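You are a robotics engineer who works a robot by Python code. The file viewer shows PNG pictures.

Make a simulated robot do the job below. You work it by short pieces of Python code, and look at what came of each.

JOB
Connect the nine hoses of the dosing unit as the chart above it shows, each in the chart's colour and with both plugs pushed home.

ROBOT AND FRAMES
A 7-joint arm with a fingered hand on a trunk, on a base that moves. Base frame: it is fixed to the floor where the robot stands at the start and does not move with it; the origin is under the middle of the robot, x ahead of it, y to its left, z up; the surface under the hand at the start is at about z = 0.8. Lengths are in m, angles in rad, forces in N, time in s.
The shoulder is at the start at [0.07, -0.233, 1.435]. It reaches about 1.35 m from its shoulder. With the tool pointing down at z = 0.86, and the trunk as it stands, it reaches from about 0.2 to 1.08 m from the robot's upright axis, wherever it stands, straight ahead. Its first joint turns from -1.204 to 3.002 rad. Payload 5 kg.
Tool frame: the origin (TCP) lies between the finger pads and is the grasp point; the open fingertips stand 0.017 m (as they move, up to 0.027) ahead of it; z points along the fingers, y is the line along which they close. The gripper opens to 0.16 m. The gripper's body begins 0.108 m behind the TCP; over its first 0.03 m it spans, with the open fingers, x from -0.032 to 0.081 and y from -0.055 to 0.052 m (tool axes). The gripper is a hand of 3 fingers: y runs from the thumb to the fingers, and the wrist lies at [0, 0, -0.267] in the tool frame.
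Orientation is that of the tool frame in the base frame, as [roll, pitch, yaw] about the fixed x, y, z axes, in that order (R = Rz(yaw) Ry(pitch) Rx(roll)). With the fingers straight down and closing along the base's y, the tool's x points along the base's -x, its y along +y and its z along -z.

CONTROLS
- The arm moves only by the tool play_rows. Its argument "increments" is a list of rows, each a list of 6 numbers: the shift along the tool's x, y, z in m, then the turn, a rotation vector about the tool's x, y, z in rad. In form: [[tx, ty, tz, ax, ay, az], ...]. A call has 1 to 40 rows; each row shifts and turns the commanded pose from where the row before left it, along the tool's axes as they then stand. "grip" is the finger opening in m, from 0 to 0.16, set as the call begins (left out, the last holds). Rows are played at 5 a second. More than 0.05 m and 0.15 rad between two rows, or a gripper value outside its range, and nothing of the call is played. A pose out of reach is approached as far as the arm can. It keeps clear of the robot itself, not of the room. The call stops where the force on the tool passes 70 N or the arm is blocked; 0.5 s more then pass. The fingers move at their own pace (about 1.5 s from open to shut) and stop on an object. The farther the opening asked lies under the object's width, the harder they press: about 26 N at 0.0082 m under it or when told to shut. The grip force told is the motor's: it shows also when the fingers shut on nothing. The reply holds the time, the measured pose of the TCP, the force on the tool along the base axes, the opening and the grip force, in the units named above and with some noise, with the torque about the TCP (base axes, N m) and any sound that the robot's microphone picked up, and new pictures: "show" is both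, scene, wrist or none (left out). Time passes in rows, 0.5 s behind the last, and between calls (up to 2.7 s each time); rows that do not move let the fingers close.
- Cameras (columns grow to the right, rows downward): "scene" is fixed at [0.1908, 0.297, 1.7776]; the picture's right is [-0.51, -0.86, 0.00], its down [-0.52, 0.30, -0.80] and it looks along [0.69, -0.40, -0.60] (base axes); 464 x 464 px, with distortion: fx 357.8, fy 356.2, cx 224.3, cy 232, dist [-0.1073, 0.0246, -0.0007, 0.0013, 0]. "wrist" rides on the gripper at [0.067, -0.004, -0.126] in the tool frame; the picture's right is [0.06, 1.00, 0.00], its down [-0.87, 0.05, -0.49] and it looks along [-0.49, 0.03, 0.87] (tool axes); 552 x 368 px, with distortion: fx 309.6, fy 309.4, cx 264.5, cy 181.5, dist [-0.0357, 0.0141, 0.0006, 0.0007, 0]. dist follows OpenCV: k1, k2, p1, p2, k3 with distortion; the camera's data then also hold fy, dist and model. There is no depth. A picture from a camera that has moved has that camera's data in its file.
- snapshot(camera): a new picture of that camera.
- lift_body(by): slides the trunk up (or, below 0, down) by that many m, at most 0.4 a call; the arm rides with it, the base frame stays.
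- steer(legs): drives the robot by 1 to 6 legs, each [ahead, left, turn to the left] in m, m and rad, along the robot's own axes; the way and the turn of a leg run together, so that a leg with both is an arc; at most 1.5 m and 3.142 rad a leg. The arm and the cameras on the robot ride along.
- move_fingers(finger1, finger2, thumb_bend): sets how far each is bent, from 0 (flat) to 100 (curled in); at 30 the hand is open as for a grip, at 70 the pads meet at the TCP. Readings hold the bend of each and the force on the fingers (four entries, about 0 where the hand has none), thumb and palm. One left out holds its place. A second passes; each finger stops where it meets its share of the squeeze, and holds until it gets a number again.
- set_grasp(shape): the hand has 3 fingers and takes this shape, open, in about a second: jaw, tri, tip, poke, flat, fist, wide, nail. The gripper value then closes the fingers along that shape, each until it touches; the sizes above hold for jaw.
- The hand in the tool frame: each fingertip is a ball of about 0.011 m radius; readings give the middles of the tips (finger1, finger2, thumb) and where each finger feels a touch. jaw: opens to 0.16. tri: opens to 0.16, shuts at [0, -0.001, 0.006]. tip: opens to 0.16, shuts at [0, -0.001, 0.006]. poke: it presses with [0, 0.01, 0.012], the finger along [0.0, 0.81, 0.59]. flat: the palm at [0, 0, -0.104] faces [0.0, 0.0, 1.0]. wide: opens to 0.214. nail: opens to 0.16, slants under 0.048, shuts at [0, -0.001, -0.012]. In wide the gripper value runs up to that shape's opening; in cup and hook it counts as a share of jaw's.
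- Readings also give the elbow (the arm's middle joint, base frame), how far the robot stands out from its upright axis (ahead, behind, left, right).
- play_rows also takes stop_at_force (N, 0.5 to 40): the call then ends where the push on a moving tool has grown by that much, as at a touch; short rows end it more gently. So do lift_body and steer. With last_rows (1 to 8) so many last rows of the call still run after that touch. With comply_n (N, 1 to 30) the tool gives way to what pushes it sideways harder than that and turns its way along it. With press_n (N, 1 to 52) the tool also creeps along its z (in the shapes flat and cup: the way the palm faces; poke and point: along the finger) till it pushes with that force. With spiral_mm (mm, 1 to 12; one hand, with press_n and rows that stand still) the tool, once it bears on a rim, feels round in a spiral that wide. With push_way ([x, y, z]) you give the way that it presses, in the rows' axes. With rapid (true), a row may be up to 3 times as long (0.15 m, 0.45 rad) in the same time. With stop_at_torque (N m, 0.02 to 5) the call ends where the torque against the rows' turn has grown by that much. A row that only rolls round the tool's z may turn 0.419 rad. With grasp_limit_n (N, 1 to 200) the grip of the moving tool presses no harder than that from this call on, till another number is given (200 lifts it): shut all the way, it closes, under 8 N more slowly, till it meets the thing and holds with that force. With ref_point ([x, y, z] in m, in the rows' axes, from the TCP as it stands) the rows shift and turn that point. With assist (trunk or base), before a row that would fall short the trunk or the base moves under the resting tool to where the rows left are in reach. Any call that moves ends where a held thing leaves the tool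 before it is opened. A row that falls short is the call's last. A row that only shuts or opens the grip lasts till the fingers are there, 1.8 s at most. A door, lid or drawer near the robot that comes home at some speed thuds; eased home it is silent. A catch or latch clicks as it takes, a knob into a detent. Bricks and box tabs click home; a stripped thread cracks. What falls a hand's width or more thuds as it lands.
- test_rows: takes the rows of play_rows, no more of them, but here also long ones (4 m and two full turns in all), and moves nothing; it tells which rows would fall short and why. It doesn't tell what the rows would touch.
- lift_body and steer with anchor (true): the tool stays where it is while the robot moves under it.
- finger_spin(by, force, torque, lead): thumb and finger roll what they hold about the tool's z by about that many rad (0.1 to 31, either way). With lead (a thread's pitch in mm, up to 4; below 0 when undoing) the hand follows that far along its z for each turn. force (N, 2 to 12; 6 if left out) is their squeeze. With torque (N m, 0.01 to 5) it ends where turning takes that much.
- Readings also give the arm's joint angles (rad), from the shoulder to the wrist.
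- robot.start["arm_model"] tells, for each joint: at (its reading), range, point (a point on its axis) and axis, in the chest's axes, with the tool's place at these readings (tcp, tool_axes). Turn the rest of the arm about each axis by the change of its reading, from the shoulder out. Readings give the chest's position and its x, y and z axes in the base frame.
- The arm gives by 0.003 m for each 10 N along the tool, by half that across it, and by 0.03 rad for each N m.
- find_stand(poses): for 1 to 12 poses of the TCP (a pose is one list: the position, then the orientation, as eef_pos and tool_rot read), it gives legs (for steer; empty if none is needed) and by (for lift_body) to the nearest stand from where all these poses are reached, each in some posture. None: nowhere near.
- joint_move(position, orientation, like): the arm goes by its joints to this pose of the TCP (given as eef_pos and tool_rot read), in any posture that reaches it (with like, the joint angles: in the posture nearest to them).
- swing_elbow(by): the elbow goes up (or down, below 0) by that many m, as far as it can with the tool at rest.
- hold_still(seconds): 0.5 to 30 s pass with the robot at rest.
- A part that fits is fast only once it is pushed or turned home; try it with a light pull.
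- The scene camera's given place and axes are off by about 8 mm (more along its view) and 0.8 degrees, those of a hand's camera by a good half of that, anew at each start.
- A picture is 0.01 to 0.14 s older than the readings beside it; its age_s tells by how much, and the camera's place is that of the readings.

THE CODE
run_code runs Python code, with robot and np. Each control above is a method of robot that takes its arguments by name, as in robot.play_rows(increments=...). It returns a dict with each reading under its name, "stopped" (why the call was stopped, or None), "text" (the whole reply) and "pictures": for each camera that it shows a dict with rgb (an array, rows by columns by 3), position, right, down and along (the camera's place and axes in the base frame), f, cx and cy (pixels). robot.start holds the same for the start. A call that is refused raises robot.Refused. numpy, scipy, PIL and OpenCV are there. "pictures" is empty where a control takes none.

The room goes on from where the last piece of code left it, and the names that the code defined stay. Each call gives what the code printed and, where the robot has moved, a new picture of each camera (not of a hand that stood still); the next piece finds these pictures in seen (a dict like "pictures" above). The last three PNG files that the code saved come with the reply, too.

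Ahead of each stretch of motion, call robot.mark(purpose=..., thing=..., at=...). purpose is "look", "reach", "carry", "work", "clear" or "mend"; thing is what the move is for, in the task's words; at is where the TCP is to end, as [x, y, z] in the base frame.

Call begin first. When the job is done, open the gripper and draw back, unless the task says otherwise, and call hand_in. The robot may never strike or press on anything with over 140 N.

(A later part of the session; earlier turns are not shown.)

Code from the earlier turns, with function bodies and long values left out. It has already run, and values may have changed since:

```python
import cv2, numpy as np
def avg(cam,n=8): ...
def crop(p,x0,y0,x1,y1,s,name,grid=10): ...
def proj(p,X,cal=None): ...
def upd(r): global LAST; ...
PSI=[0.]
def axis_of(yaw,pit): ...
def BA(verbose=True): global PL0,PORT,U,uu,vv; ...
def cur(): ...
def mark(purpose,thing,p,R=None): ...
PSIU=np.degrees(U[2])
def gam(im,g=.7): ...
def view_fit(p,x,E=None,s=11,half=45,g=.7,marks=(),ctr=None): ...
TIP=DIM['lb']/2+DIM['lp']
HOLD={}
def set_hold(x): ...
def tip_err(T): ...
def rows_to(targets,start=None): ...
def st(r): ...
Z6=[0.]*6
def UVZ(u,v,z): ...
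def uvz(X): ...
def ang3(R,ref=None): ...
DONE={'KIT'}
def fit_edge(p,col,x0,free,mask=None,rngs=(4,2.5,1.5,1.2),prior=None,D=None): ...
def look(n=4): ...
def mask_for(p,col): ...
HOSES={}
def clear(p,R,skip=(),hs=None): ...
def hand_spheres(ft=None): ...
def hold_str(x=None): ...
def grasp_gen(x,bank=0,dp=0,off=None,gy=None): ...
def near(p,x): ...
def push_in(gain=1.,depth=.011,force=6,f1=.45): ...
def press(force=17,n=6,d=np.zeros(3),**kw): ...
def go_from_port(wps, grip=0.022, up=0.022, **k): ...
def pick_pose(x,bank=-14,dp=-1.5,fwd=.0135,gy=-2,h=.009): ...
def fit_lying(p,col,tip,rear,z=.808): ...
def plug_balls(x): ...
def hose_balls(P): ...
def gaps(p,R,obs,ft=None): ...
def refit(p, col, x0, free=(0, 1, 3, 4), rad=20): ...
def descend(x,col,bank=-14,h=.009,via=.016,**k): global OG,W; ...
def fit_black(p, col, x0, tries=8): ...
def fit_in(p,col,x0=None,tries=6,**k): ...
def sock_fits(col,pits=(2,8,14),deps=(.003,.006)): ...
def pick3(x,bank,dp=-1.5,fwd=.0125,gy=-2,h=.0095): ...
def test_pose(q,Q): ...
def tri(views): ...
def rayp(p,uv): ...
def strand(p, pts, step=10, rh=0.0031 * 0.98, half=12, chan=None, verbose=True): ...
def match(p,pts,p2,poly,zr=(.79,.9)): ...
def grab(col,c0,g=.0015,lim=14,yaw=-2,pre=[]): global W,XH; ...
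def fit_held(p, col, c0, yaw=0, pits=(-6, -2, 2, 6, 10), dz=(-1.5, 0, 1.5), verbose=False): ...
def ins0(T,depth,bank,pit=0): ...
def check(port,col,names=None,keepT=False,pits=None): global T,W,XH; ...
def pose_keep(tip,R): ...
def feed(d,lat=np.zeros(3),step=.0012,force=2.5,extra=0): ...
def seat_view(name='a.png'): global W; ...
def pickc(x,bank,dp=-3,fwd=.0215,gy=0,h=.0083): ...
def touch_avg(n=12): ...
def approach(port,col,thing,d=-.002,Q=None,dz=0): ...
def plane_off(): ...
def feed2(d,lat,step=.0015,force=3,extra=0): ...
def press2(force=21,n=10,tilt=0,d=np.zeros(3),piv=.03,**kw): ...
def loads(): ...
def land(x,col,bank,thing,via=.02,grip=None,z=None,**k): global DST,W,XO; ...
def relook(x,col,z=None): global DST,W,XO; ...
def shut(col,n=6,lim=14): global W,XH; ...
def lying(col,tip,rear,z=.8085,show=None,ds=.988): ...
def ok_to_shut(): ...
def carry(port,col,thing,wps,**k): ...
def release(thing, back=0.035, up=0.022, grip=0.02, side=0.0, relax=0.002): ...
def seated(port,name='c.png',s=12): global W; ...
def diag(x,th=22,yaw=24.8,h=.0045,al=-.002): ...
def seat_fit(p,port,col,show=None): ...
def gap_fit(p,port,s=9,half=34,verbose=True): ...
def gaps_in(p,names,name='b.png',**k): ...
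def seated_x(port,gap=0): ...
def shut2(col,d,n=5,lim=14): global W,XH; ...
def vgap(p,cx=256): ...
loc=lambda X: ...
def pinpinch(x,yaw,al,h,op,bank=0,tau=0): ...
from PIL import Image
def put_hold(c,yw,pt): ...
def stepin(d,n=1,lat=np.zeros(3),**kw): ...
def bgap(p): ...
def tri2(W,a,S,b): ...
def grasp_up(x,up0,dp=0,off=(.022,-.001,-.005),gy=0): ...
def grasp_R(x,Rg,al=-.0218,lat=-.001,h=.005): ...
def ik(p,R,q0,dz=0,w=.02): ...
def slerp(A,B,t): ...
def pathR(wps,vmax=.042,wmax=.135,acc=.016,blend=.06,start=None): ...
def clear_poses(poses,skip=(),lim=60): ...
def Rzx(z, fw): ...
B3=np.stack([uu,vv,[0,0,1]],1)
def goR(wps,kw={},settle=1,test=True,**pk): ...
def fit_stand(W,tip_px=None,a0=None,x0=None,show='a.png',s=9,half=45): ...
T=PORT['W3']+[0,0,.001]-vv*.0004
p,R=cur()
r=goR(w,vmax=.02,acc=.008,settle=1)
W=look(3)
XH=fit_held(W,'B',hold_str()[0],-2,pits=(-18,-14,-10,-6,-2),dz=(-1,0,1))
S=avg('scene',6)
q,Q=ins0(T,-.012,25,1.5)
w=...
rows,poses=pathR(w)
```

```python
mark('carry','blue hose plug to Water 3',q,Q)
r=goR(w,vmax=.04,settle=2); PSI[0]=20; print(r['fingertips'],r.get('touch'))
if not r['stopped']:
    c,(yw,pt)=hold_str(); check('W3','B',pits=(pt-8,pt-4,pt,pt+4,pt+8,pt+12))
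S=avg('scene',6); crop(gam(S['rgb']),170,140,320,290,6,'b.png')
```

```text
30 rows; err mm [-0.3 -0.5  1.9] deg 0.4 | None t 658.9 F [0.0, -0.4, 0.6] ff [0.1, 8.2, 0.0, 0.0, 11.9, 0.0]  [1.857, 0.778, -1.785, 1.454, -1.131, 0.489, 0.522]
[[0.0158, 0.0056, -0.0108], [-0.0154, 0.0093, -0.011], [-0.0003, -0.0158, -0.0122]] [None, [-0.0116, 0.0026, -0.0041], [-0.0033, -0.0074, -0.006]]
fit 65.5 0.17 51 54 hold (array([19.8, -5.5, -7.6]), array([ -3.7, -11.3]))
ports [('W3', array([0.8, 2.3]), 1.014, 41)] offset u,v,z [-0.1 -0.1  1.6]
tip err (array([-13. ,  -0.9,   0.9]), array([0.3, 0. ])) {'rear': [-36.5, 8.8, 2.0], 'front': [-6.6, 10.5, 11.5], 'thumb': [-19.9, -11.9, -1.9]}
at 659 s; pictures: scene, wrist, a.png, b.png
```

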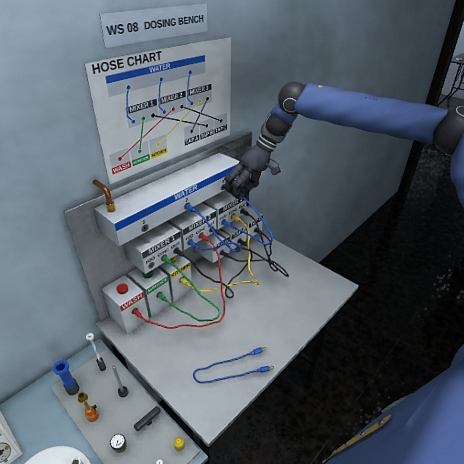

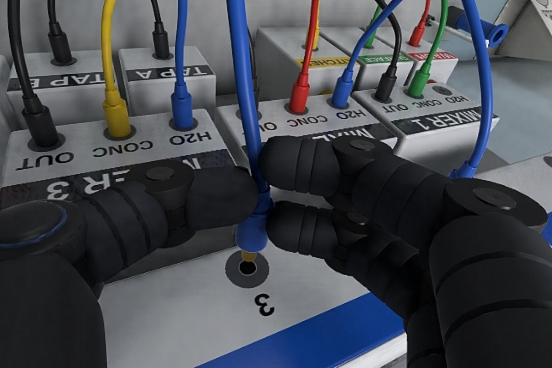

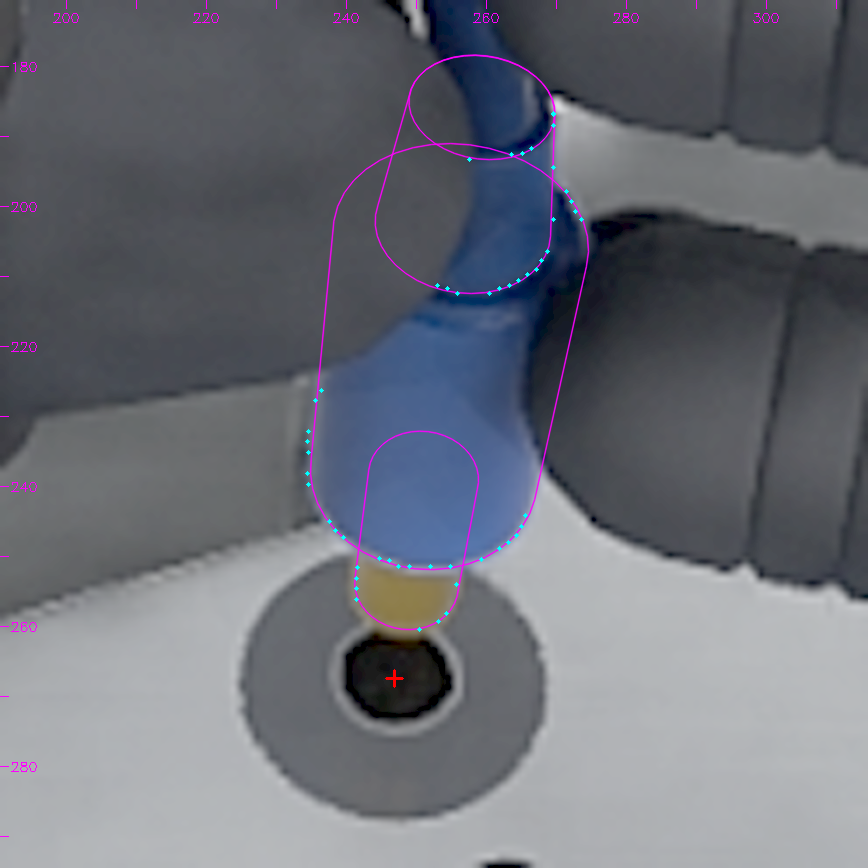

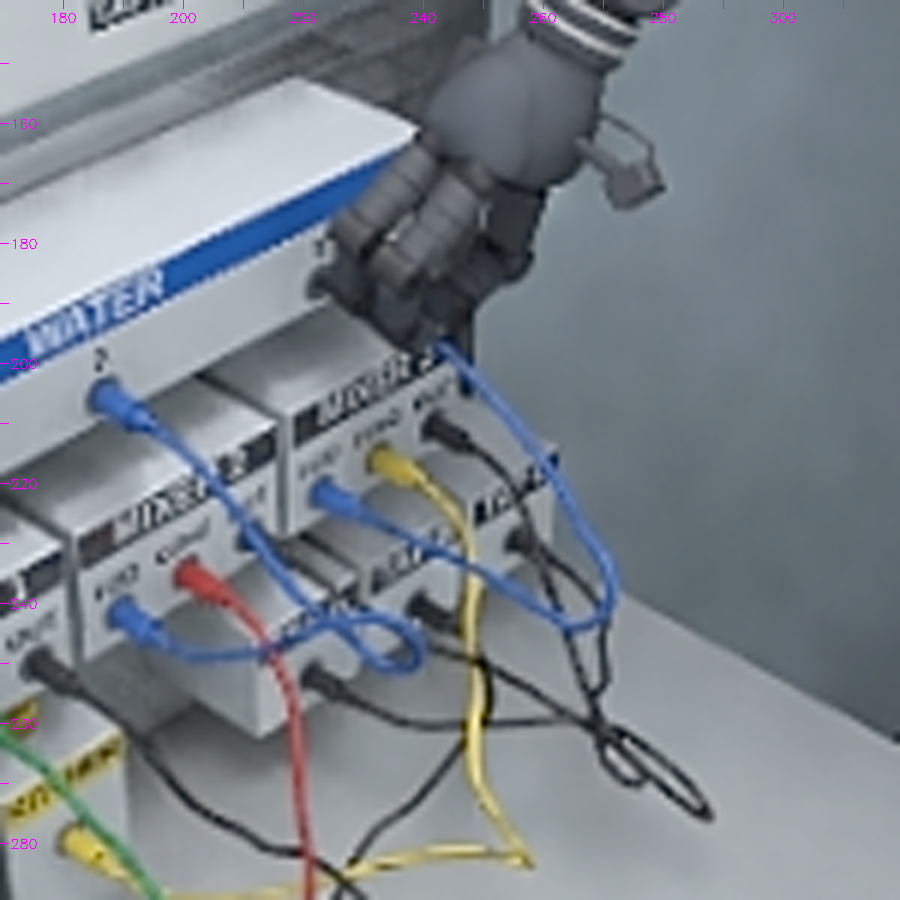

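```python
W8=look(8); gaps_in(W8,['M2H','M2C','M1O','M1C','M3H','M3C','M3O'],'b.png')
_,Q=ins0(T,-.002,25,.8)
approach('W3','B','blue hose plug into Water 3',d=-.002,Q=Q,dz=0); plane_off()
```

```text
M2H gap mm 0.17 view angle 63 dist 0.34 edges 45 39 res 0.12 [-0.  -0.   0.2 -0.5  0.1 -0.1]
M2C gap mm 0.46 view angle 61 dist 0.31 edges 45 38 res 0.1 [ 0.1 -0.   0.5 -0.3 -0.5  0.5]
M1O gap mm 0.16 view angle 66 dist 0.38 edges 42 44 res 0.13 [-0.   0.   0.2  0.8  0.4  1.7]
M1C gap mm -2.67 view angle 68 dist 0.42 edges 25 39 res 0.15 [ 0.   0.1 -2.7  0.3  0.   1.2]
M3H gap mm 0.16 view angle 56 dist 0.27 edges 46 42 res 0.16 [0.1 0.1 0.2 0.4 0.6 2.4]
M3C gap mm 0.34 view angle 56 dist 0.27 edges 46 57 res 0.15 [ 0.2  0.   0.3 -0.4 -0.5  0.5]
M3O gap mm 0.29 view angle 56 dist 0.28 edges 46 71 res 0.22 [ 0.3  0.1  0.3 -0.7 -1.7 -1. ]
None | t 660.1 F(u,v,z) [ 0.6  0.2 -0.2] mean None ff [0.0, 8.2, 0.0, 0.0, 11.9, 0.0] []
fit 74.0 0.18 59 61 hold (array([20. , -5.5, -7.6]), array([ -3.9, -10.8]))
ports [('W3', array([0.2, 1.7]), 1.011, 36)] offset u,v,z [ 0.  -0.3  1. ]
tip err (array([-3.2,  1.2, -1.9]), array([-0.7,  0.7])) {'rear': [-36.7, 8.6, 2.1], 'front': [-6.8, 10.6, 11.5], 'thumb': [-20.0, -12.0, -1.7]}
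offset if at the face (v,z) [ 2.3 -3.8]
at 660 s; pictures: scene, wrist, a.png
```

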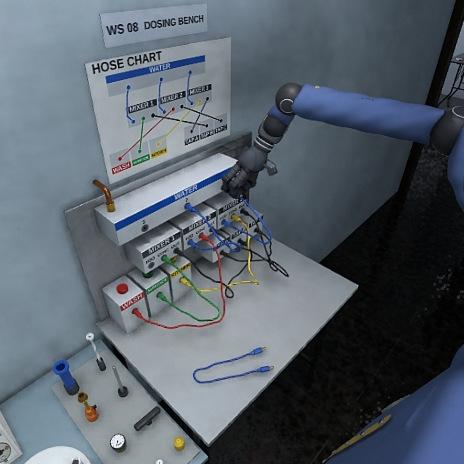

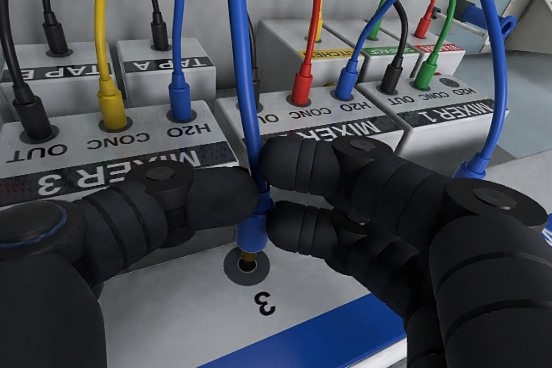

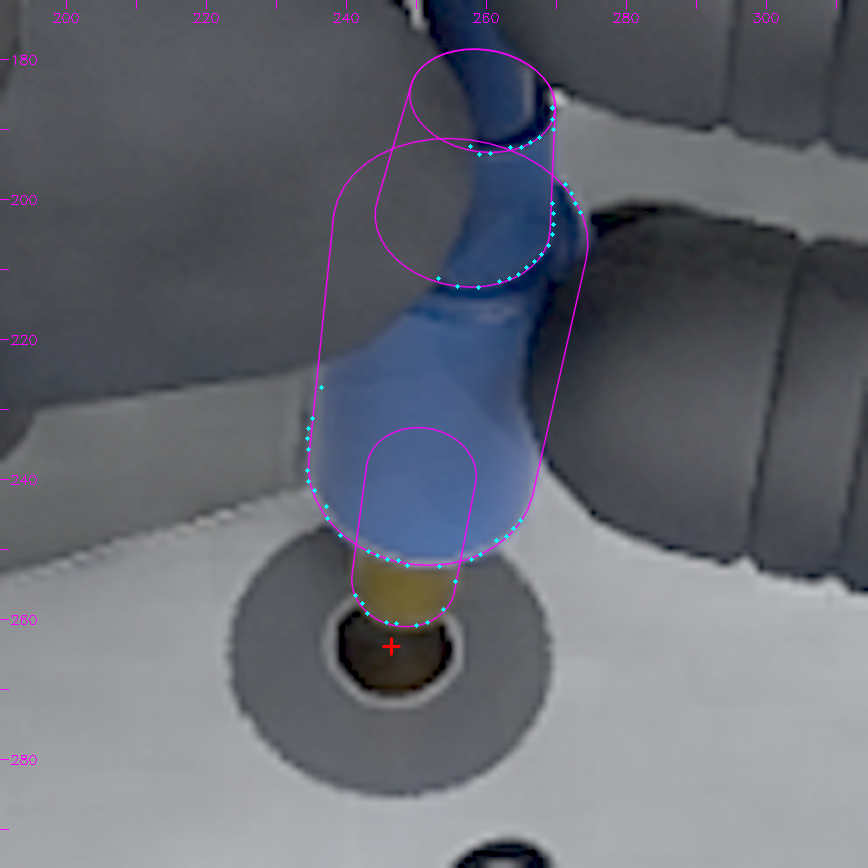

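```python
H0=dict(HOLD); p,R=cur()
r=upd(robot.play_rows(increments=rows_to([(p+[0,0,.0016]-vv*.001+uu*.002,R)])+[Z6],stop_at_force=3)); st(r); print(tip_err(T)); seat_view()
```

```text
None | t 660.7 F(u,v,z) [ 0.6 -0.3  0. ] mean None ff [0.0, 8.2, 0.0, 0.1, 12.0, 0.1] []
(array([-1.5, -0.3,  0.7]), array([-0.7,  0.7]))
at 661 s; pictures: scene, wrist, a.png
```

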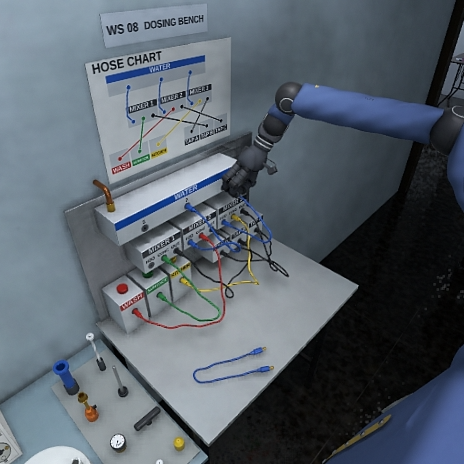

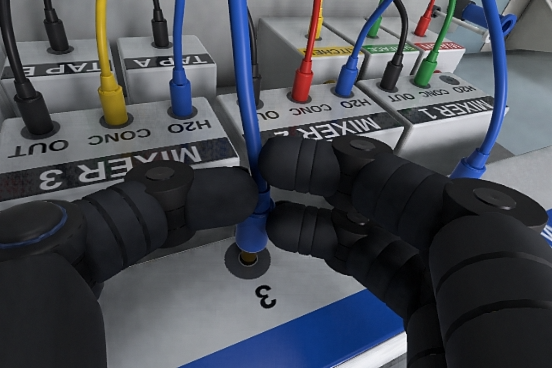

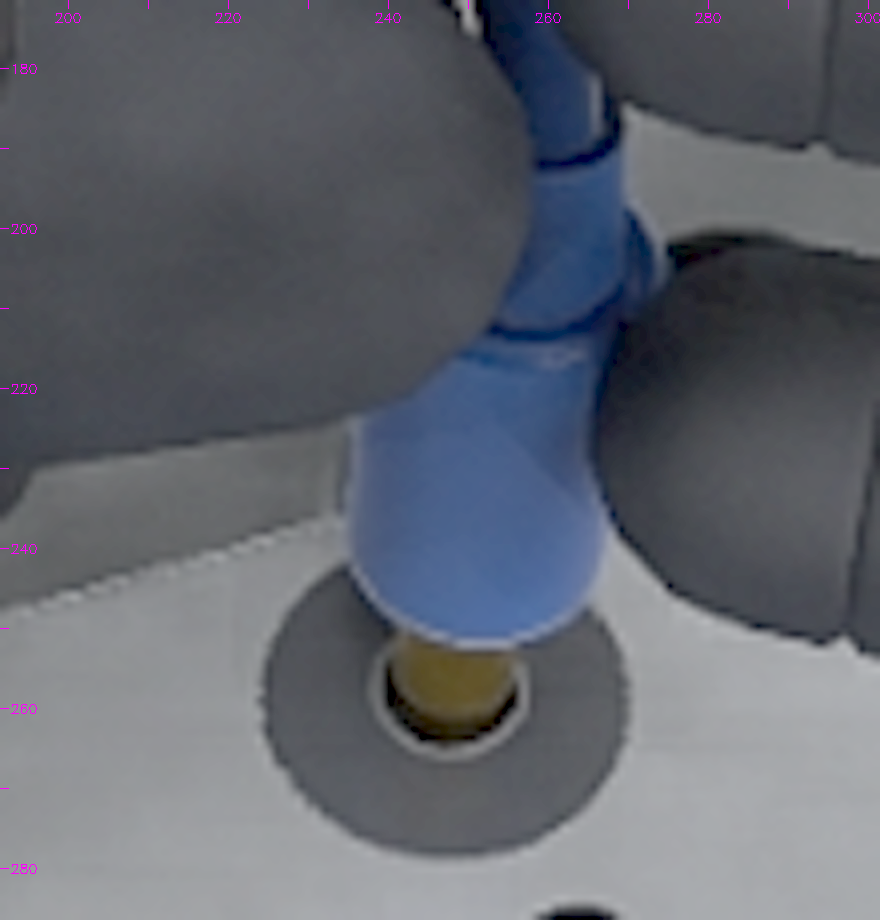

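```python
r=feed(.012,np.zeros(3),step=.0015,force=3); e=tip_err(T)[0]
if e[0]>3.5:
    sn=press2(22,11,tilt=0,d=[0,0,.0005],grasp_limit_n=20); print(sn); loads()
seat_view()
```

```text
stopped in row 6: the force on the tool changed by as much as was asked; the commanded pose now lies on the row's line, as far along as the tool got | t 662.4 F(u,v,z) [-0.2 -0.9  0.8] mean None ff [0.0, 9.1, 0.0, 0.0, 11.9, 0.0] []
moved [ 4.2 -0.4  2.2] tip [ 2.7 -0.6  2.9]
at 662 s; pictures: scene, wrist, a.png
```

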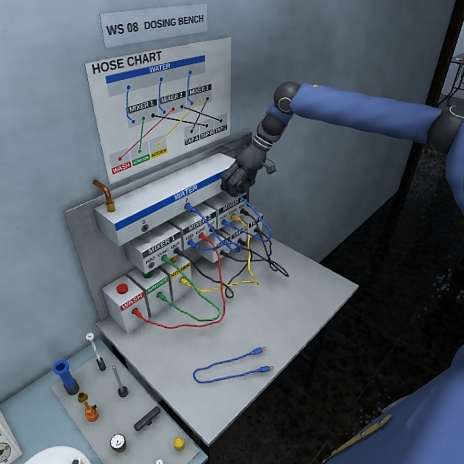

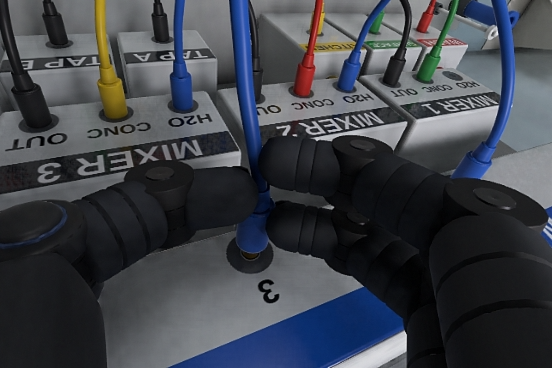

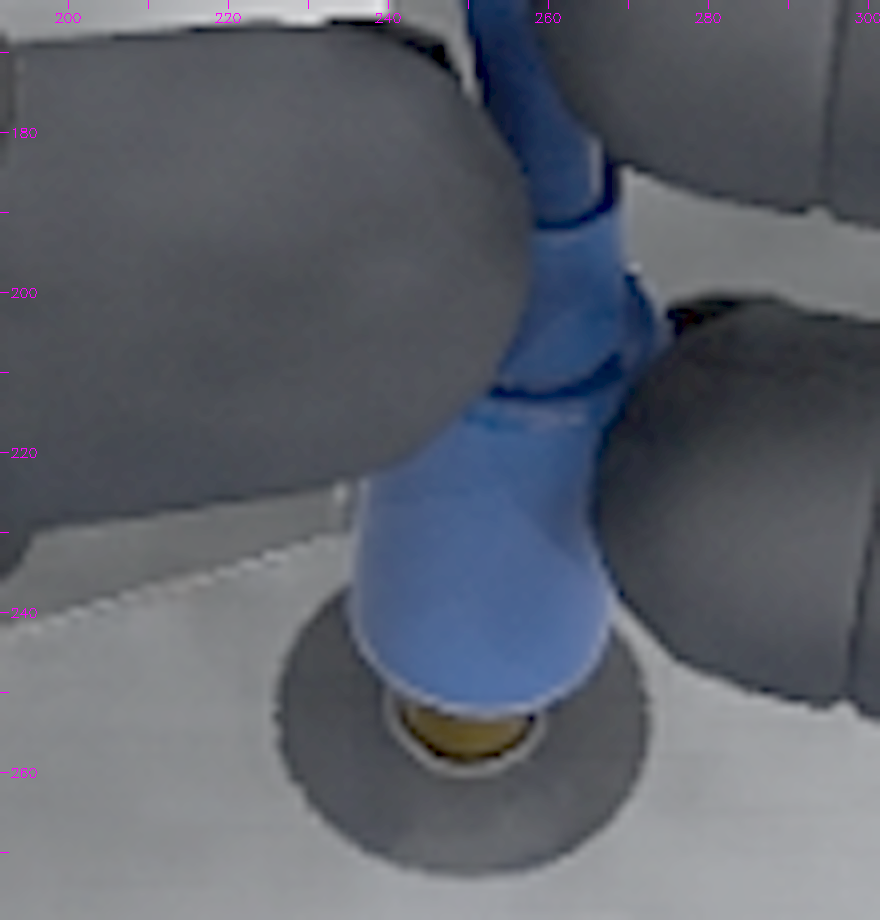

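```python
c,(yw,pt)=hold_str(); o=fit_held(W,'B',c,yw,pits=(pt-4,pt-2,pt,pt+2),dz=(-1,0,1)); x=near(W,o[0]); a=axis_of(*x[3:]); print('tip',((x[:3]+a*TIP-T)@B3*1000).round(1),np.round([np.degrees(x[3])-PSIU,np.degrees(x[4])],1))
sn=press2(22,11,tilt=0,d=[0,0,-.001],grasp_limit_n=20); print(sn); loads(); seat_view()
```

```text
fit 53.0 0.14 51 51 hold (array([20.1, -5.3, -7.5]), array([-3.5, -9.4]))
tip [ 2.8 -0.5  3.8] [-0.8  2.2]
None | t 664.8 F(u,v,z) [-18.8   1.    2.9] mean [-13.19, -3.19, 2.12] ff [0.1, 15.3, 0.0, 0.0, 25.6, 0.1] [('heard', 'snap')]
  moved [11.6 -1.4 -2.9] [None, [-18.1, 7.6, 3.0], [-29.2, -3.3, -4.1]] (13, 'f2-water')
True
F [-13.6   0.5   2.1] M about the mouth [0.066 0.039 0.045] hand [19.6 16.4 24.9] tip (array([14.3, -2. , -0.1]), array([-0.7,  0.7]))
at 665 s; pictures: scene, wrist, a.png
```

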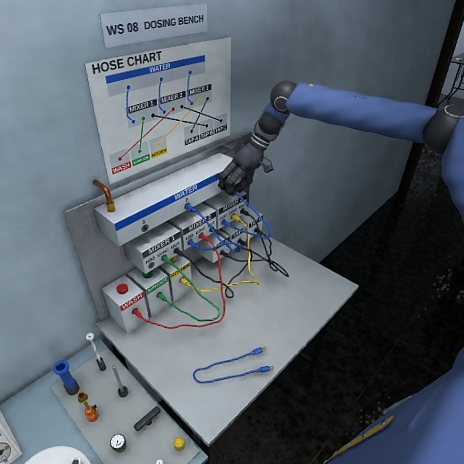

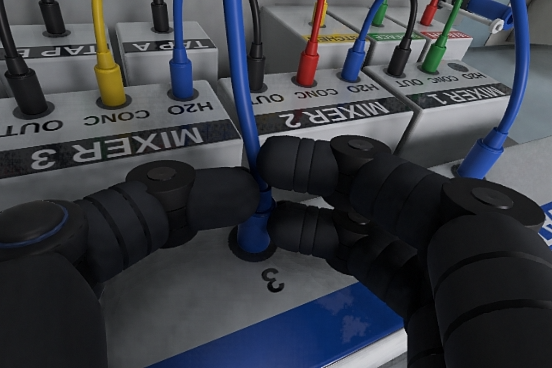

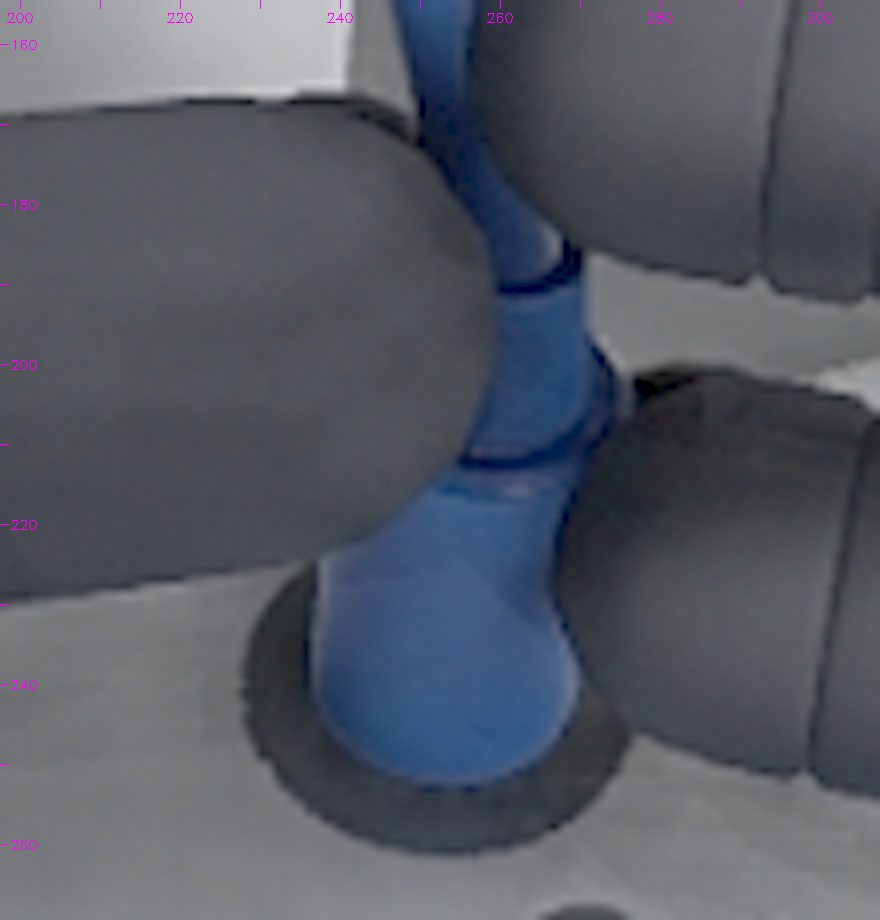

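```python
W=look(8); print(bgap(W)); gaps_in(W,['W3','W2','M1C','M2O'],'b.png')
```

```text
(np.float64(252.31), np.float64(261.66), np.float64(9.35))
W3 gap mm 1.28 view angle 35 dist 0.15 edges 33 48 res 0.16 [ 0.6 -0.9  1.3  0.  -0.4  2.2]
W2 gap mm 0.14 view angle 60 dist 0.25 edges 13 62 res 0.2 [-0.4 -0.4  0.1  0.7  0.1  1.7]
M1C gap mm 0.19 view angle 72 dist 0.41 edges 45 47 res 0.15 [0.6 0.4 0.2 0.4 0.8 0.9]
M2O gap mm -0.32 view angle 63 dist 0.28 edges 25 37 res 0.23 [ 0.8  0.5 -0.3  0.6 -0.2  0.3]
at 665 s; pictures: none, as the robot has not moved
```

```python
press2(22,5,d=[0,0,0]); W=look(4); print(bgap(W))
DONE.add('W3'); release('blue hose plug in Water 3',up=.024)
W=look(8); gaps_in(W,['W3','W2'],'b.png')
S=avg('scene',8); crop(gam(S['rgb']),170,150,310,300,7,'a.png')
```

```text
None | t 666.0 F(u,v,z) [-21.8  -0.3   2.4] mean [-20.43, -5.32, 2.92] ff [0.0, 15.3, 0.0, 0.1, 29.3, 0.0] []
  moved [ 0.1 -0.1 -0.1] [None, [-18.5, 6.8, 3.0], [-30.0, -3.5, -5.9]] (12, 'f2-water')
(np.float64(252.38), np.float64(261.61), np.float64(9.23))
None | t 667.6 F(u,v,z) [-0.2  0.7  0. ] mean None ff [0.0, 0.0, 0.0, 0.0, 0.1, 0.0] []
W3 gap mm -0.18 view angle 36 dist 0.2 edges 46 57 res 0.16 [ 0.  -1.5 -0.2  0.3  1.2  0.9]
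W2 failed IndexError('index -1 is out of bounds for axis 0 with size 0')
at 668 s; pictures: scene, wrist, b.png, a.png
```

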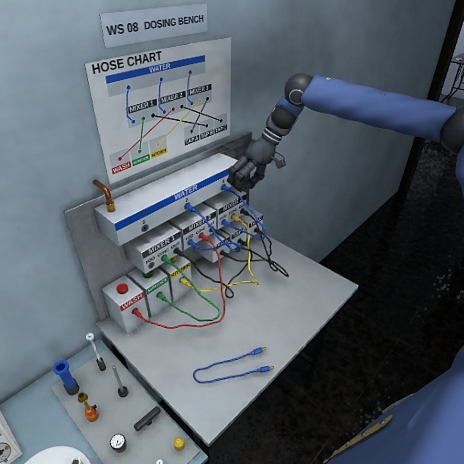

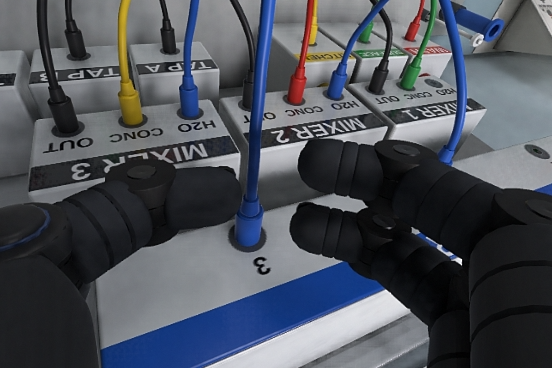

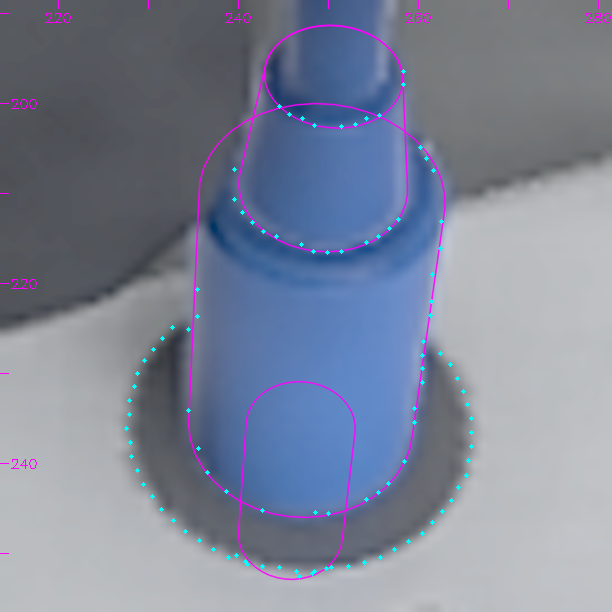

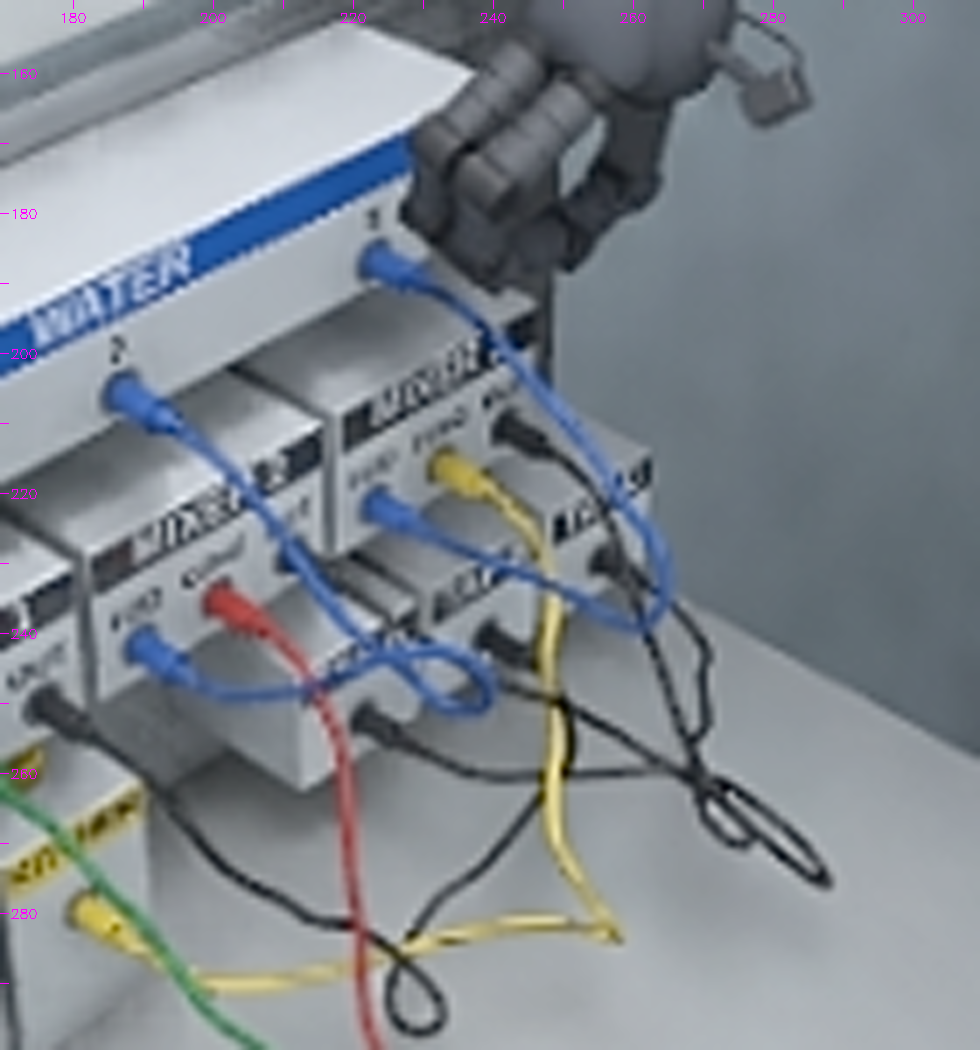

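```python
HOSES['B1']=[(-.04,-.11,1.027),(-.12,-.115,1.035),(-.19,-.12,1.05),(-.22,-.125,1.08),(-.2,-.12,1.115),(-.12,-.112,1.15),(-.04,-.11,1.171)]
HS=hand_spheres(); T=PORT['TB'].copy(); X=seated_x('TB',.0014)
for b in(24,28,32,36,40):
    for dp in(2,6):
        G,Rg=grasp_gen(X,b,dp,[.0228,-.002,-.0058],2); print(b,dp,np.round(ang3(Rg,15),1),clear_poses([(G,Rg)],skip=('TB','K2'),lim=25),'| up',clear_poses([(G-Rg[:,2]*.025,Rg)],skip=('TB','K2'),lim=25))
Wk=look(8); Image.fromarray(gam(crop(Wk,0,0,200,160,5,None),.6)).save('a.png')
```

```text
24 2 [13.5  4.1 24. ] {'unit': (8, 'f2-TB', 0), 'plugs': (-14, 'palm-M3O', 0), 'K1': (-15, 'palm', 0), 'K3': (8, 'th', 0)} | up {'unit': (11, 'f2-TB', 0), 'plugs': (-12, 'f2-M3O', 0), 'K1': (-16, 'f1', 0), 'yel': (15, 'f1', 0), 'K3': (21, 'th', 0)}
24 6 [13.5  8.1 24. ] {'unit': (9, 'f2-TB', 0), 'plugs': (-13, 'palm-M3O', 0), 'K1': (-15, 'palm', 0), 'yel': (24, 'f1', 0), 'K3': (7, 'th', 0)} | up {'unit': (13, 'f2-TB', 0), 'plugs': (-12, 'f2-M3O', 0), 'K1': (-16, 'f1', 0), 'yel': (14, 'f1', 0), 'K3': (20, 'th', 0)}
28 2 [13.5  3.9 28. ] {'unit': (8, 'f2-TB', 0), 'plugs': (-5, 'palm-M3O', 0), 'K1': (-6, 'palm', 0), 'K3': (4, 'th', 0)} | up {'unit': (11, 'f2-TB', 0), 'plugs': (-7, 'f2-M3O', 0), 'K1': (-10, 'f1', 0), 'yel': (19, 'f1', 0), 'K3': (16, 'th', 0)}
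28 6 [13.5  7.9 28. ] {'unit': (9, 'f2-TB', 0), 'plugs': (-5, 'palm-M3O', 0), 'K1': (-6, 'palm', 0), 'K3': (3, 'th', 0)} | up {'unit': (13, 'f2-TB', 0), 'plugs': (-6, 'f2-M3O', 0), 'K1': (-11, 'f1', 0), 'yel': (18, 'f1', 0), 'K3': (15, 'th', 0)}
32 2 [13.4  3.8 32. ] {'unit': (8, 'f2-TB', 0), 'plugs': (1, 'th-TC', 0), 'K1': (4, 'palm', 0), 'K3': (-1, 'th', 0)} | up {'unit': (11, 'f2-TB', 0), 'plugs': (-2, 'f2-M3O', 0), 'K1': (-4, 'f1', 0), 'yel': (22, 'f1', 0), 'K3': (10, 'th', 0)}
32 6 [13.4  7.8 32. ] {'unit': (9, 'f2-TB', 0), 'plugs': (2, 'th-TC', 0), 'K1': (3, 'palm', 0), 'K3': (-1, 'th', 0)} | up {'unit': (13, 'f2-TB', 0), 'plugs': (0, 'f2-M3O', 0), 'K1': (-6, 'f1', 0), 'yel': (21, 'f1', 0), 'K3': (9, 'th', 0)}
36 2 [13.3  3.5 36. ] {'unit': (8, 'f2-TB', 0), 'plugs': (-2, 'th-TC', 0), 'K1': (10, 'f1', 0), 'K3': (-3, 'th', 0)} | up {'unit': (11, 'f2-TB', 0), 'plugs': (4, 'f2-M3O', 0), 'K1': (1, 'f1', 0), 'K3': (3, 'th', 0)}
36 6 [13.3  7.5 36. ] {'unit': (9, 'f2-TB', 0), 'plugs': (0, 'th-TC', 0), 'K1': (9, 'f1', 0), 'K3': (-4, 'th', 0)} | up {'unit': (13, 'f2-TB', 0), 'plugs': (5, 'th-TC', 0), 'K1': (-1, 'f1', 0), 'K3': (3, 'th', 0)}
40 2 [13.1  3.3 40. ] {'unit': (8, 'f2-TB', 0), 'plugs': (-3, 'th-TC', 0), 'K1': (15, 'f1', 0), 'K3': (-4, 'th', 0)} | up {'unit': (11, 'f2-TB', 0), 'plugs': (-1, 'th-TC', 0), 'K1': (6, 'f1', 0), 'K3': (-2, 'th', 0)}
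40 6 [13.1  7.3 40. ] {'unit': (9, 'f2-TB', 0), 'plugs': (-1, 'th-TC', 0), 'K1': (13, 'f1', 0), 'K3': (-5, 'th', 0)} | up {'unit': (14, 'f2-TB', 0), 'plugs': (-2, 'th-TC', 0), 'K1': (4, 'f1', 0), 'K3': (-3, 'th', 0)}
at 668 s; pictures: a.png
```

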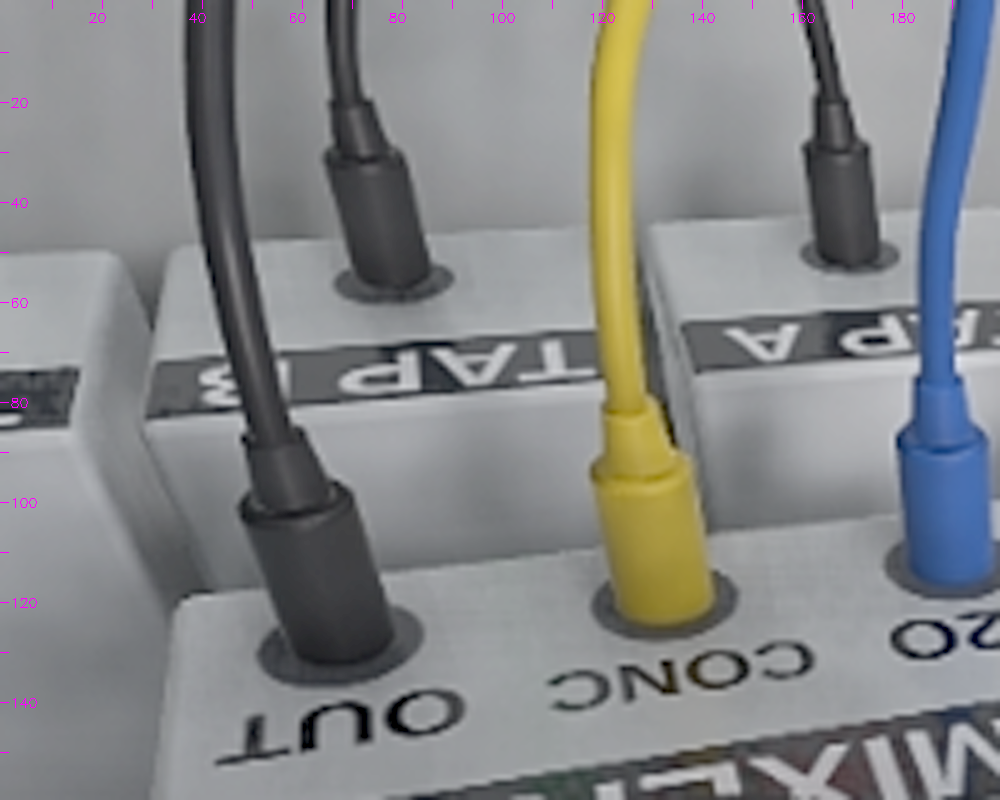

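```python
for b in(26,30,33,36):
    for dp in(10,14,18):
        G,Rg=grasp_gen(X,b,dp,[.0228,-.002,-.0058],2); f=lambda d:{k:v[:2] for k,v in d.items()}
        print(b,dp,f(clear_poses([(G,Rg)],skip=('TB','K2'),lim=20)),'| up',f(clear_poses([(G-Rg[:,2]*.022,Rg)],skip=('TB','K2'),lim=20)))
```

```text
26 10 {'unit': (10, 'f2-TB'), 'plugs': (-7, 'palm-M3O'), 'K1': (-11, 'palm'), 'K3': (4, 'th')} | up {'unit': (15, 'f2-TB'), 'plugs': (-6, 'f2-M3O'), 'K1': (-13, 'f1'), 'yel': (16, 'f1'), 'K3': (15, 'th')}
26 14 {'unit': (11, 'f2-TB'), 'plugs': (-2, 'palm-M3O'), 'K1': (-12, 'palm'), 'K3': (3, 'th')} | up {'unit': (17, 'f2-TB'), 'plugs': (-5, 'f2-M3O'), 'K1': (-13, 'f1'), 'yel': (16, 'f1'), 'K3': (14, 'th')}
26 18 {'unit': (12, 'f2-TB'), 'plugs': (4, 'palm-M3O'), 'K1': (-12, 'palm'), 'K3': (2, 'th')} | up {'plugs': (0, 'f2-M3O'), 'K1': (-12, 'f2'), 'yel': (17, 'f1'), 'K3': (12, 'th')}
30 10 {'unit': (10, 'f2-TB'), 'plugs': (1, 'palm-M3O'), 'K1': (-2, 'palm'), 'K3': (0, 'th')} | up {'unit': (15, 'f2-TB'), 'plugs': (0, 'f2-M3O'), 'K1': (-8, 'f1'), 'yel': (19, 'f1'), 'K3': (9, 'th')}
30 14 {'unit': (11, 'f2-TB'), 'plugs': (4, 'th-TC'), 'K1': (-3, 'palm'), 'K3': (-1, 'th')} | up {'unit': (17, 'f2-TB'), 'plugs': (1, 'f2-M3O'), 'K1': (-9, 'f1'), 'yel': (19, 'f1'), 'K3': (8, 'th')}
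30 18 {'unit': (12, 'f2-TB'), 'plugs': (5, 'th-TC'), 'K1': (-4, 'palm'), 'K3': (-2, 'th')} | up {'plugs': (4, 'f2-M3O'), 'K1': (-9, 'f1'), 'K3': (6, 'th')}
33 10 {'unit': (10, 'f2-TB'), 'plugs': (2, 'th-TC'), 'K1': (4, 'f1'), 'K3': (-3, 'th')} | up {'unit': (15, 'f2-TB'), 'plugs': (4, 'f2-M3O'), 'K1': (-5, 'f1'), 'K3': (5, 'th')}
33 14 {'unit': (11, 'f2-TB'), 'plugs': (2, 'th-TC'), 'K1': (3, 'palm'), 'K3': (-4, 'th')} | up {'unit': (17, 'f2-TB'), 'plugs': (5, 'f2-M3O'), 'K1': (-6, 'f1'), 'K3': (4, 'th')}
33 18 {'unit': (12, 'f2-TB'), 'plugs': (3, 'th-TC'), 'K1': (2, 'palm'), 'K3': (-4, 'th')} | up {'plugs': (7, 'f2-M3O'), 'K1': (-5, 'f1'), 'K3': (2, 'th')}
36 10 {'unit': (10, 'f2-TB'), 'plugs': (0, 'th-TC'), 'K1': (7, 'f1'), 'K3': (-5, 'th')} | up {'unit': (15, 'f2-TB'), 'plugs': (3, 'th-TC'), 'K1': (0, 'f1'), 'K3': (0, 'th')}
36 14 {'unit': (11, 'f2-TB'), 'plugs': (0, 'th-TC'), 'K1': (7, 'f1'), 'K3': (-5, 'th')} | up {'unit': (18, 'f2-TB'), 'plugs': (4, 'th-TC'), 'K1': (-1, 'f1'), 'K3': (0, 'th')}
36 18 {'unit': (12, 'f2-TB'), 'plugs': (2, 'th-TC'), 'K1': (7, 'f1'), 'K3': (-6, 'th')} | up {'plugs': (6, 'th-TC'), 'K1': (-1, 'f1'), 'K3': (-2, 'th')}
at 668 s; pictures: none, as the robot has not moved
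```

```python
G,Rg=grasp_gen(X,31,13,[.0228,-.002,-.0062],2); g=uvz(G); print(g,np.round(ang3(Rg,15),1))
def score(p,R):
    c=clear(p,R,skip=('K2','TB')); gp=gaps(p,R,{'TB':plug_balls(X)})['TB'][0]; return min(c['unit'][0],c['plugs'][0],gp+4),min(c['K1'][0],c['K3'][0])
for dv in(0,-.005,-.01,-.02,-.03,-.045,-.06,-.08,-.10,-.12):
    print(dv,' '.join('%3d/%3d'%score(G+vv*dv+[0,0,dz]-uu*dz*.2,Rg) for dz in(0,.008,.015,.022,.03,.04,.055,.07,.09,.12)))
```

```text
[-0.0372 -0.2015  0.8939] [13.4 14.8 31. ]
0   3/ -2   3/ -6  -1/-12  -8/-14 -13/-14 -14/-12  -3/  1  -4/ 13  -5/ 17   7/  4
-0.005  -1/ -6   5/ -3   1/ -8  -5/-13 -10/-15 -17/-12  -5/ -2   1/  9   0/ 13   6/  6
-0.01  -4/ -8   2/ -1   4/ -5  -1/-11  -9/-13 -14/-15  -8/ -4   4/  6   4/ 10   1/  1
-0.02  -9/-11  -2/ -5   4/  1   4/ -4  -2/-11 -11/-13 -13/-11  -2/ -3   1/  1  -8/ -7
-0.03 -13/-14  -7/ -9  -1/ -3   6/  1   3/ -5  -5/-13 -13/-14 -12/-12  -8/ -8  -7/ -5
-0.045 -14/-13 -13/-14  -7/ -8  -1/ -3   6/  4   2/ -4  -8/ -8  -9/ -9 -10/-10   3/  5
-0.06  -9/ -7 -15/-12  -9/ -9  -3/ -3   5/  5  11/  8   6/  6   5/  5   4/  4  14/ 15
-0.08 -11/ -9 -11/-10  -5/ -4   2/  3  10/ 10  19/ 20  25/ 25  25/ 25  24/ 24  29/ 31
-0.1   5/  5   5/  6   7/  9  11/ 13  17/ 19  20/ 27  27/ 41  39/ 45  41/ 44  46/ 49
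-0.12   0/  1   8/  9  14/ 15  15/ 22  17/ 30  20/ 40  27/ 51  39/ 64  51/ 64  59/ 68
at 668 s; pictures: none, as the robot has not moved
```

```python
cor=lambda dv,dz:G+vv*dv+[0,0,dz]-uu*dz*.2
p,R=cur(); w=[(p-R[:,2]*.025-vv*.02,R),(UVZ(-.08,-.30,1.16),Rg),(cor(-.115,.11),Rg),(cor(-.085,.056),Rg),(cor(-.062,.039),Rg)]
print(clear_poses(pathR(w,blend=.04)[1]))
mark('reach','black hose plug in Tap B',G,Rg)
r=goR(w,blend=.04,vmax=.04,settle=2)
W=look(6); Image.fromarray(gam(W['rgb'])).resize((1104,736),Image.LANCZOS).save('a.png'); gaps_in(W,['TB','TA','TC'],'b.png')
```

```text
{'unit': (19, 'f2-TB', 13), 'plugs': (13, 'f2-M3O', 13), 'K2': (58, 'f1', 13), 'K1': (10, 'f1', 13), 'yel': (57, 'f1', 13), 'K3': (14, 'th', 13), 'B1': (38, 'th', 0)}
16 rows; err mm [-0.1  0.1 -3.4] deg 0.2 | None t 670.9 F [0.4, -1.1, -0.3] ff [0.1, 0.1, 0.0, 0.1, 0.1, 0.0]  [1.536, 0.768, -1.824, 1.052, -0.956, 0.604, 0.265]
TB failed IndexError('index -1 is out of bounds for axis 0 with size 0')
TA gap mm -0.4 view angle 60 dist 0.27 edges 46 71 res 0.14 [ 0.2  0.4 -0.4  0.4  2.2 -0.7]
TC gap mm 2.31 view angle 39 dist 0.18 edges 8 7 res 0.1 [ 0.3  0.3  2.3 -1.3  0.3  0. ]
at 671 s; pictures: scene, wrist, a.png, b.png
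```

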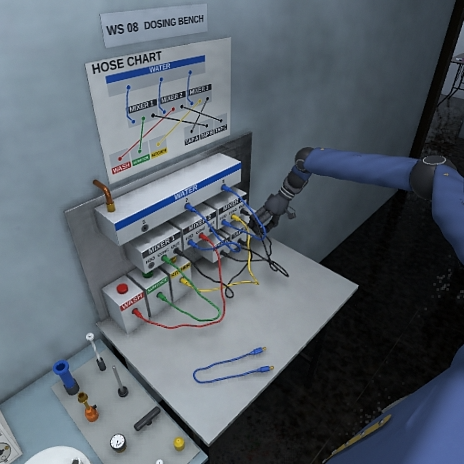

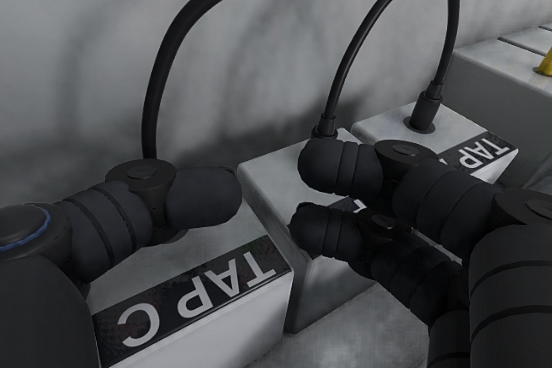

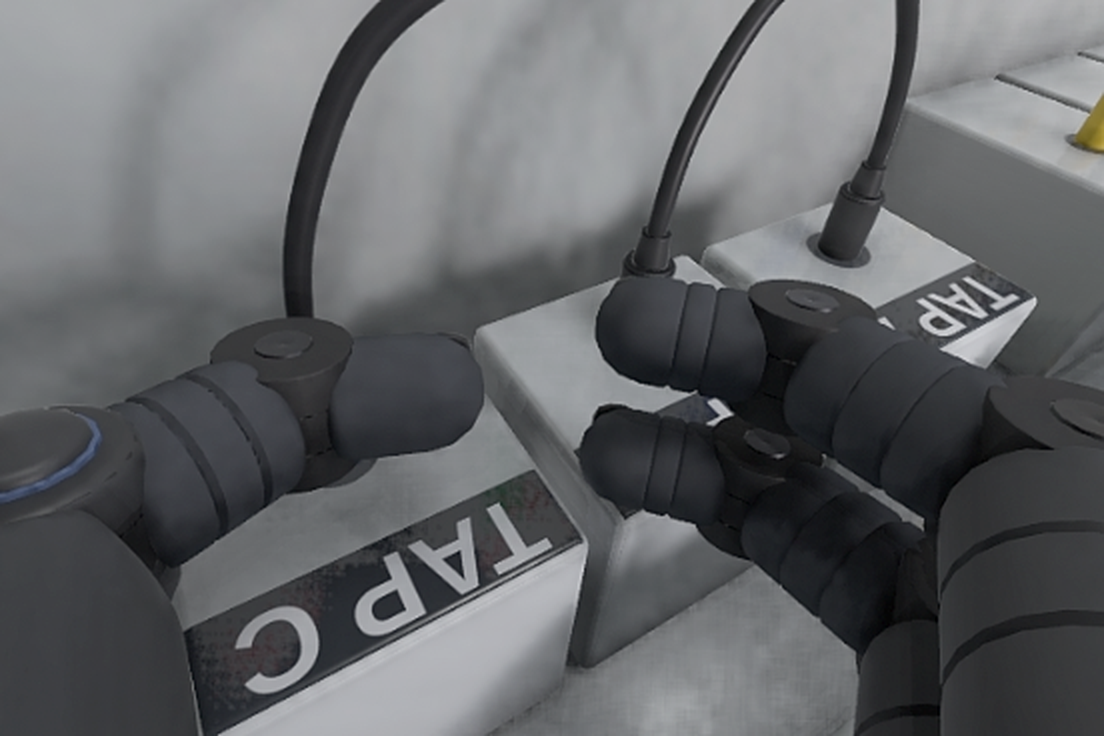

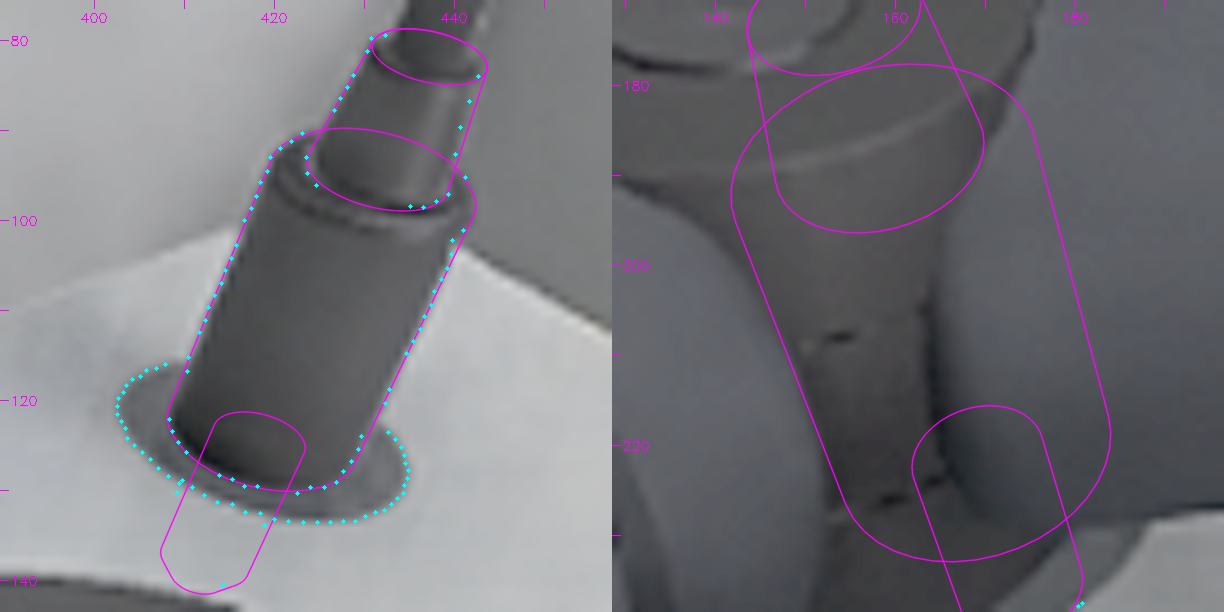

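```python
print(proj(W,X[:3]-uu*.0236),proj(W,PORT['TA']))
def goS(wps,start=None,kw={},settle=1,**pk):
    rows,poses=pathR(wps,start=start,**pk); r=upd(robot.play_rows(increments=rows+[Z6]*settle,**kw)); p,R=cur()
    print(len(rows),'rows; err mm',((p-wps[-1][0])@B3*1000).round(1),'|',r['stopped'],'F',r['wrist_force'],'ff',r['finger forces']); return r
p,R=cur(); p0=p+(cor(-.062,.039)-p)*.6
r=goS([(cor(-.045,.031),Rg),(cor(-.03,.024),Rg),(cor(-.02,.018),Rg),(cor(-.009,.0115),Rg)],start=(p0,R),kw=dict(stop_at_force=5),vmax=.012,acc=.006,blend=.01)
W=look(6); gaps_in(W,['TB'],'b.png'); print(clear_poses([cur()],lim=20))
o=fit_edge(W,'K',X,range(3),mask=mask_for(W,'K'),rngs=(5,4,3,2,1.5,1.2),prior=lambda y:(y[:3]-X[:3])/.004); print((o[0][:3]-X[:3])@B3*1000,o[2:],len(o[1])); Image.fromarray(view_fit(W,o[0],o[1],s=7,half=62,g=.5)).save('a.png')
```

```text
[[326.4073677  116.69334494]] [[418.6818757  124.84640429]]
7 rows; err mm [-0.6 -0.9 -0.5] | None F [0.6, 0.3, 0.3] ff [0.0, 0.0, 0.0, 0.1, 0.0, 0.0]
TB gap mm 2.44 view angle 38 dist 0.17 edges 40 85 res 0.23 [-0.1 -0.2  2.4 -0.7 -1.  -0.8]
{'unit': (14, 'f2-TB', 0), 'plugs': (5, 'th-TC', 0), 'K2': (15, 'f1', 0), 'K1': (-2, 'f1', 0), 'K3': (2, 'th', 0)}
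[-0.21286856  1.18383934  0.27329216] (0.21963155456148797, 64) 77
at 674 s; pictures: scene, wrist, b.png, a.png
```

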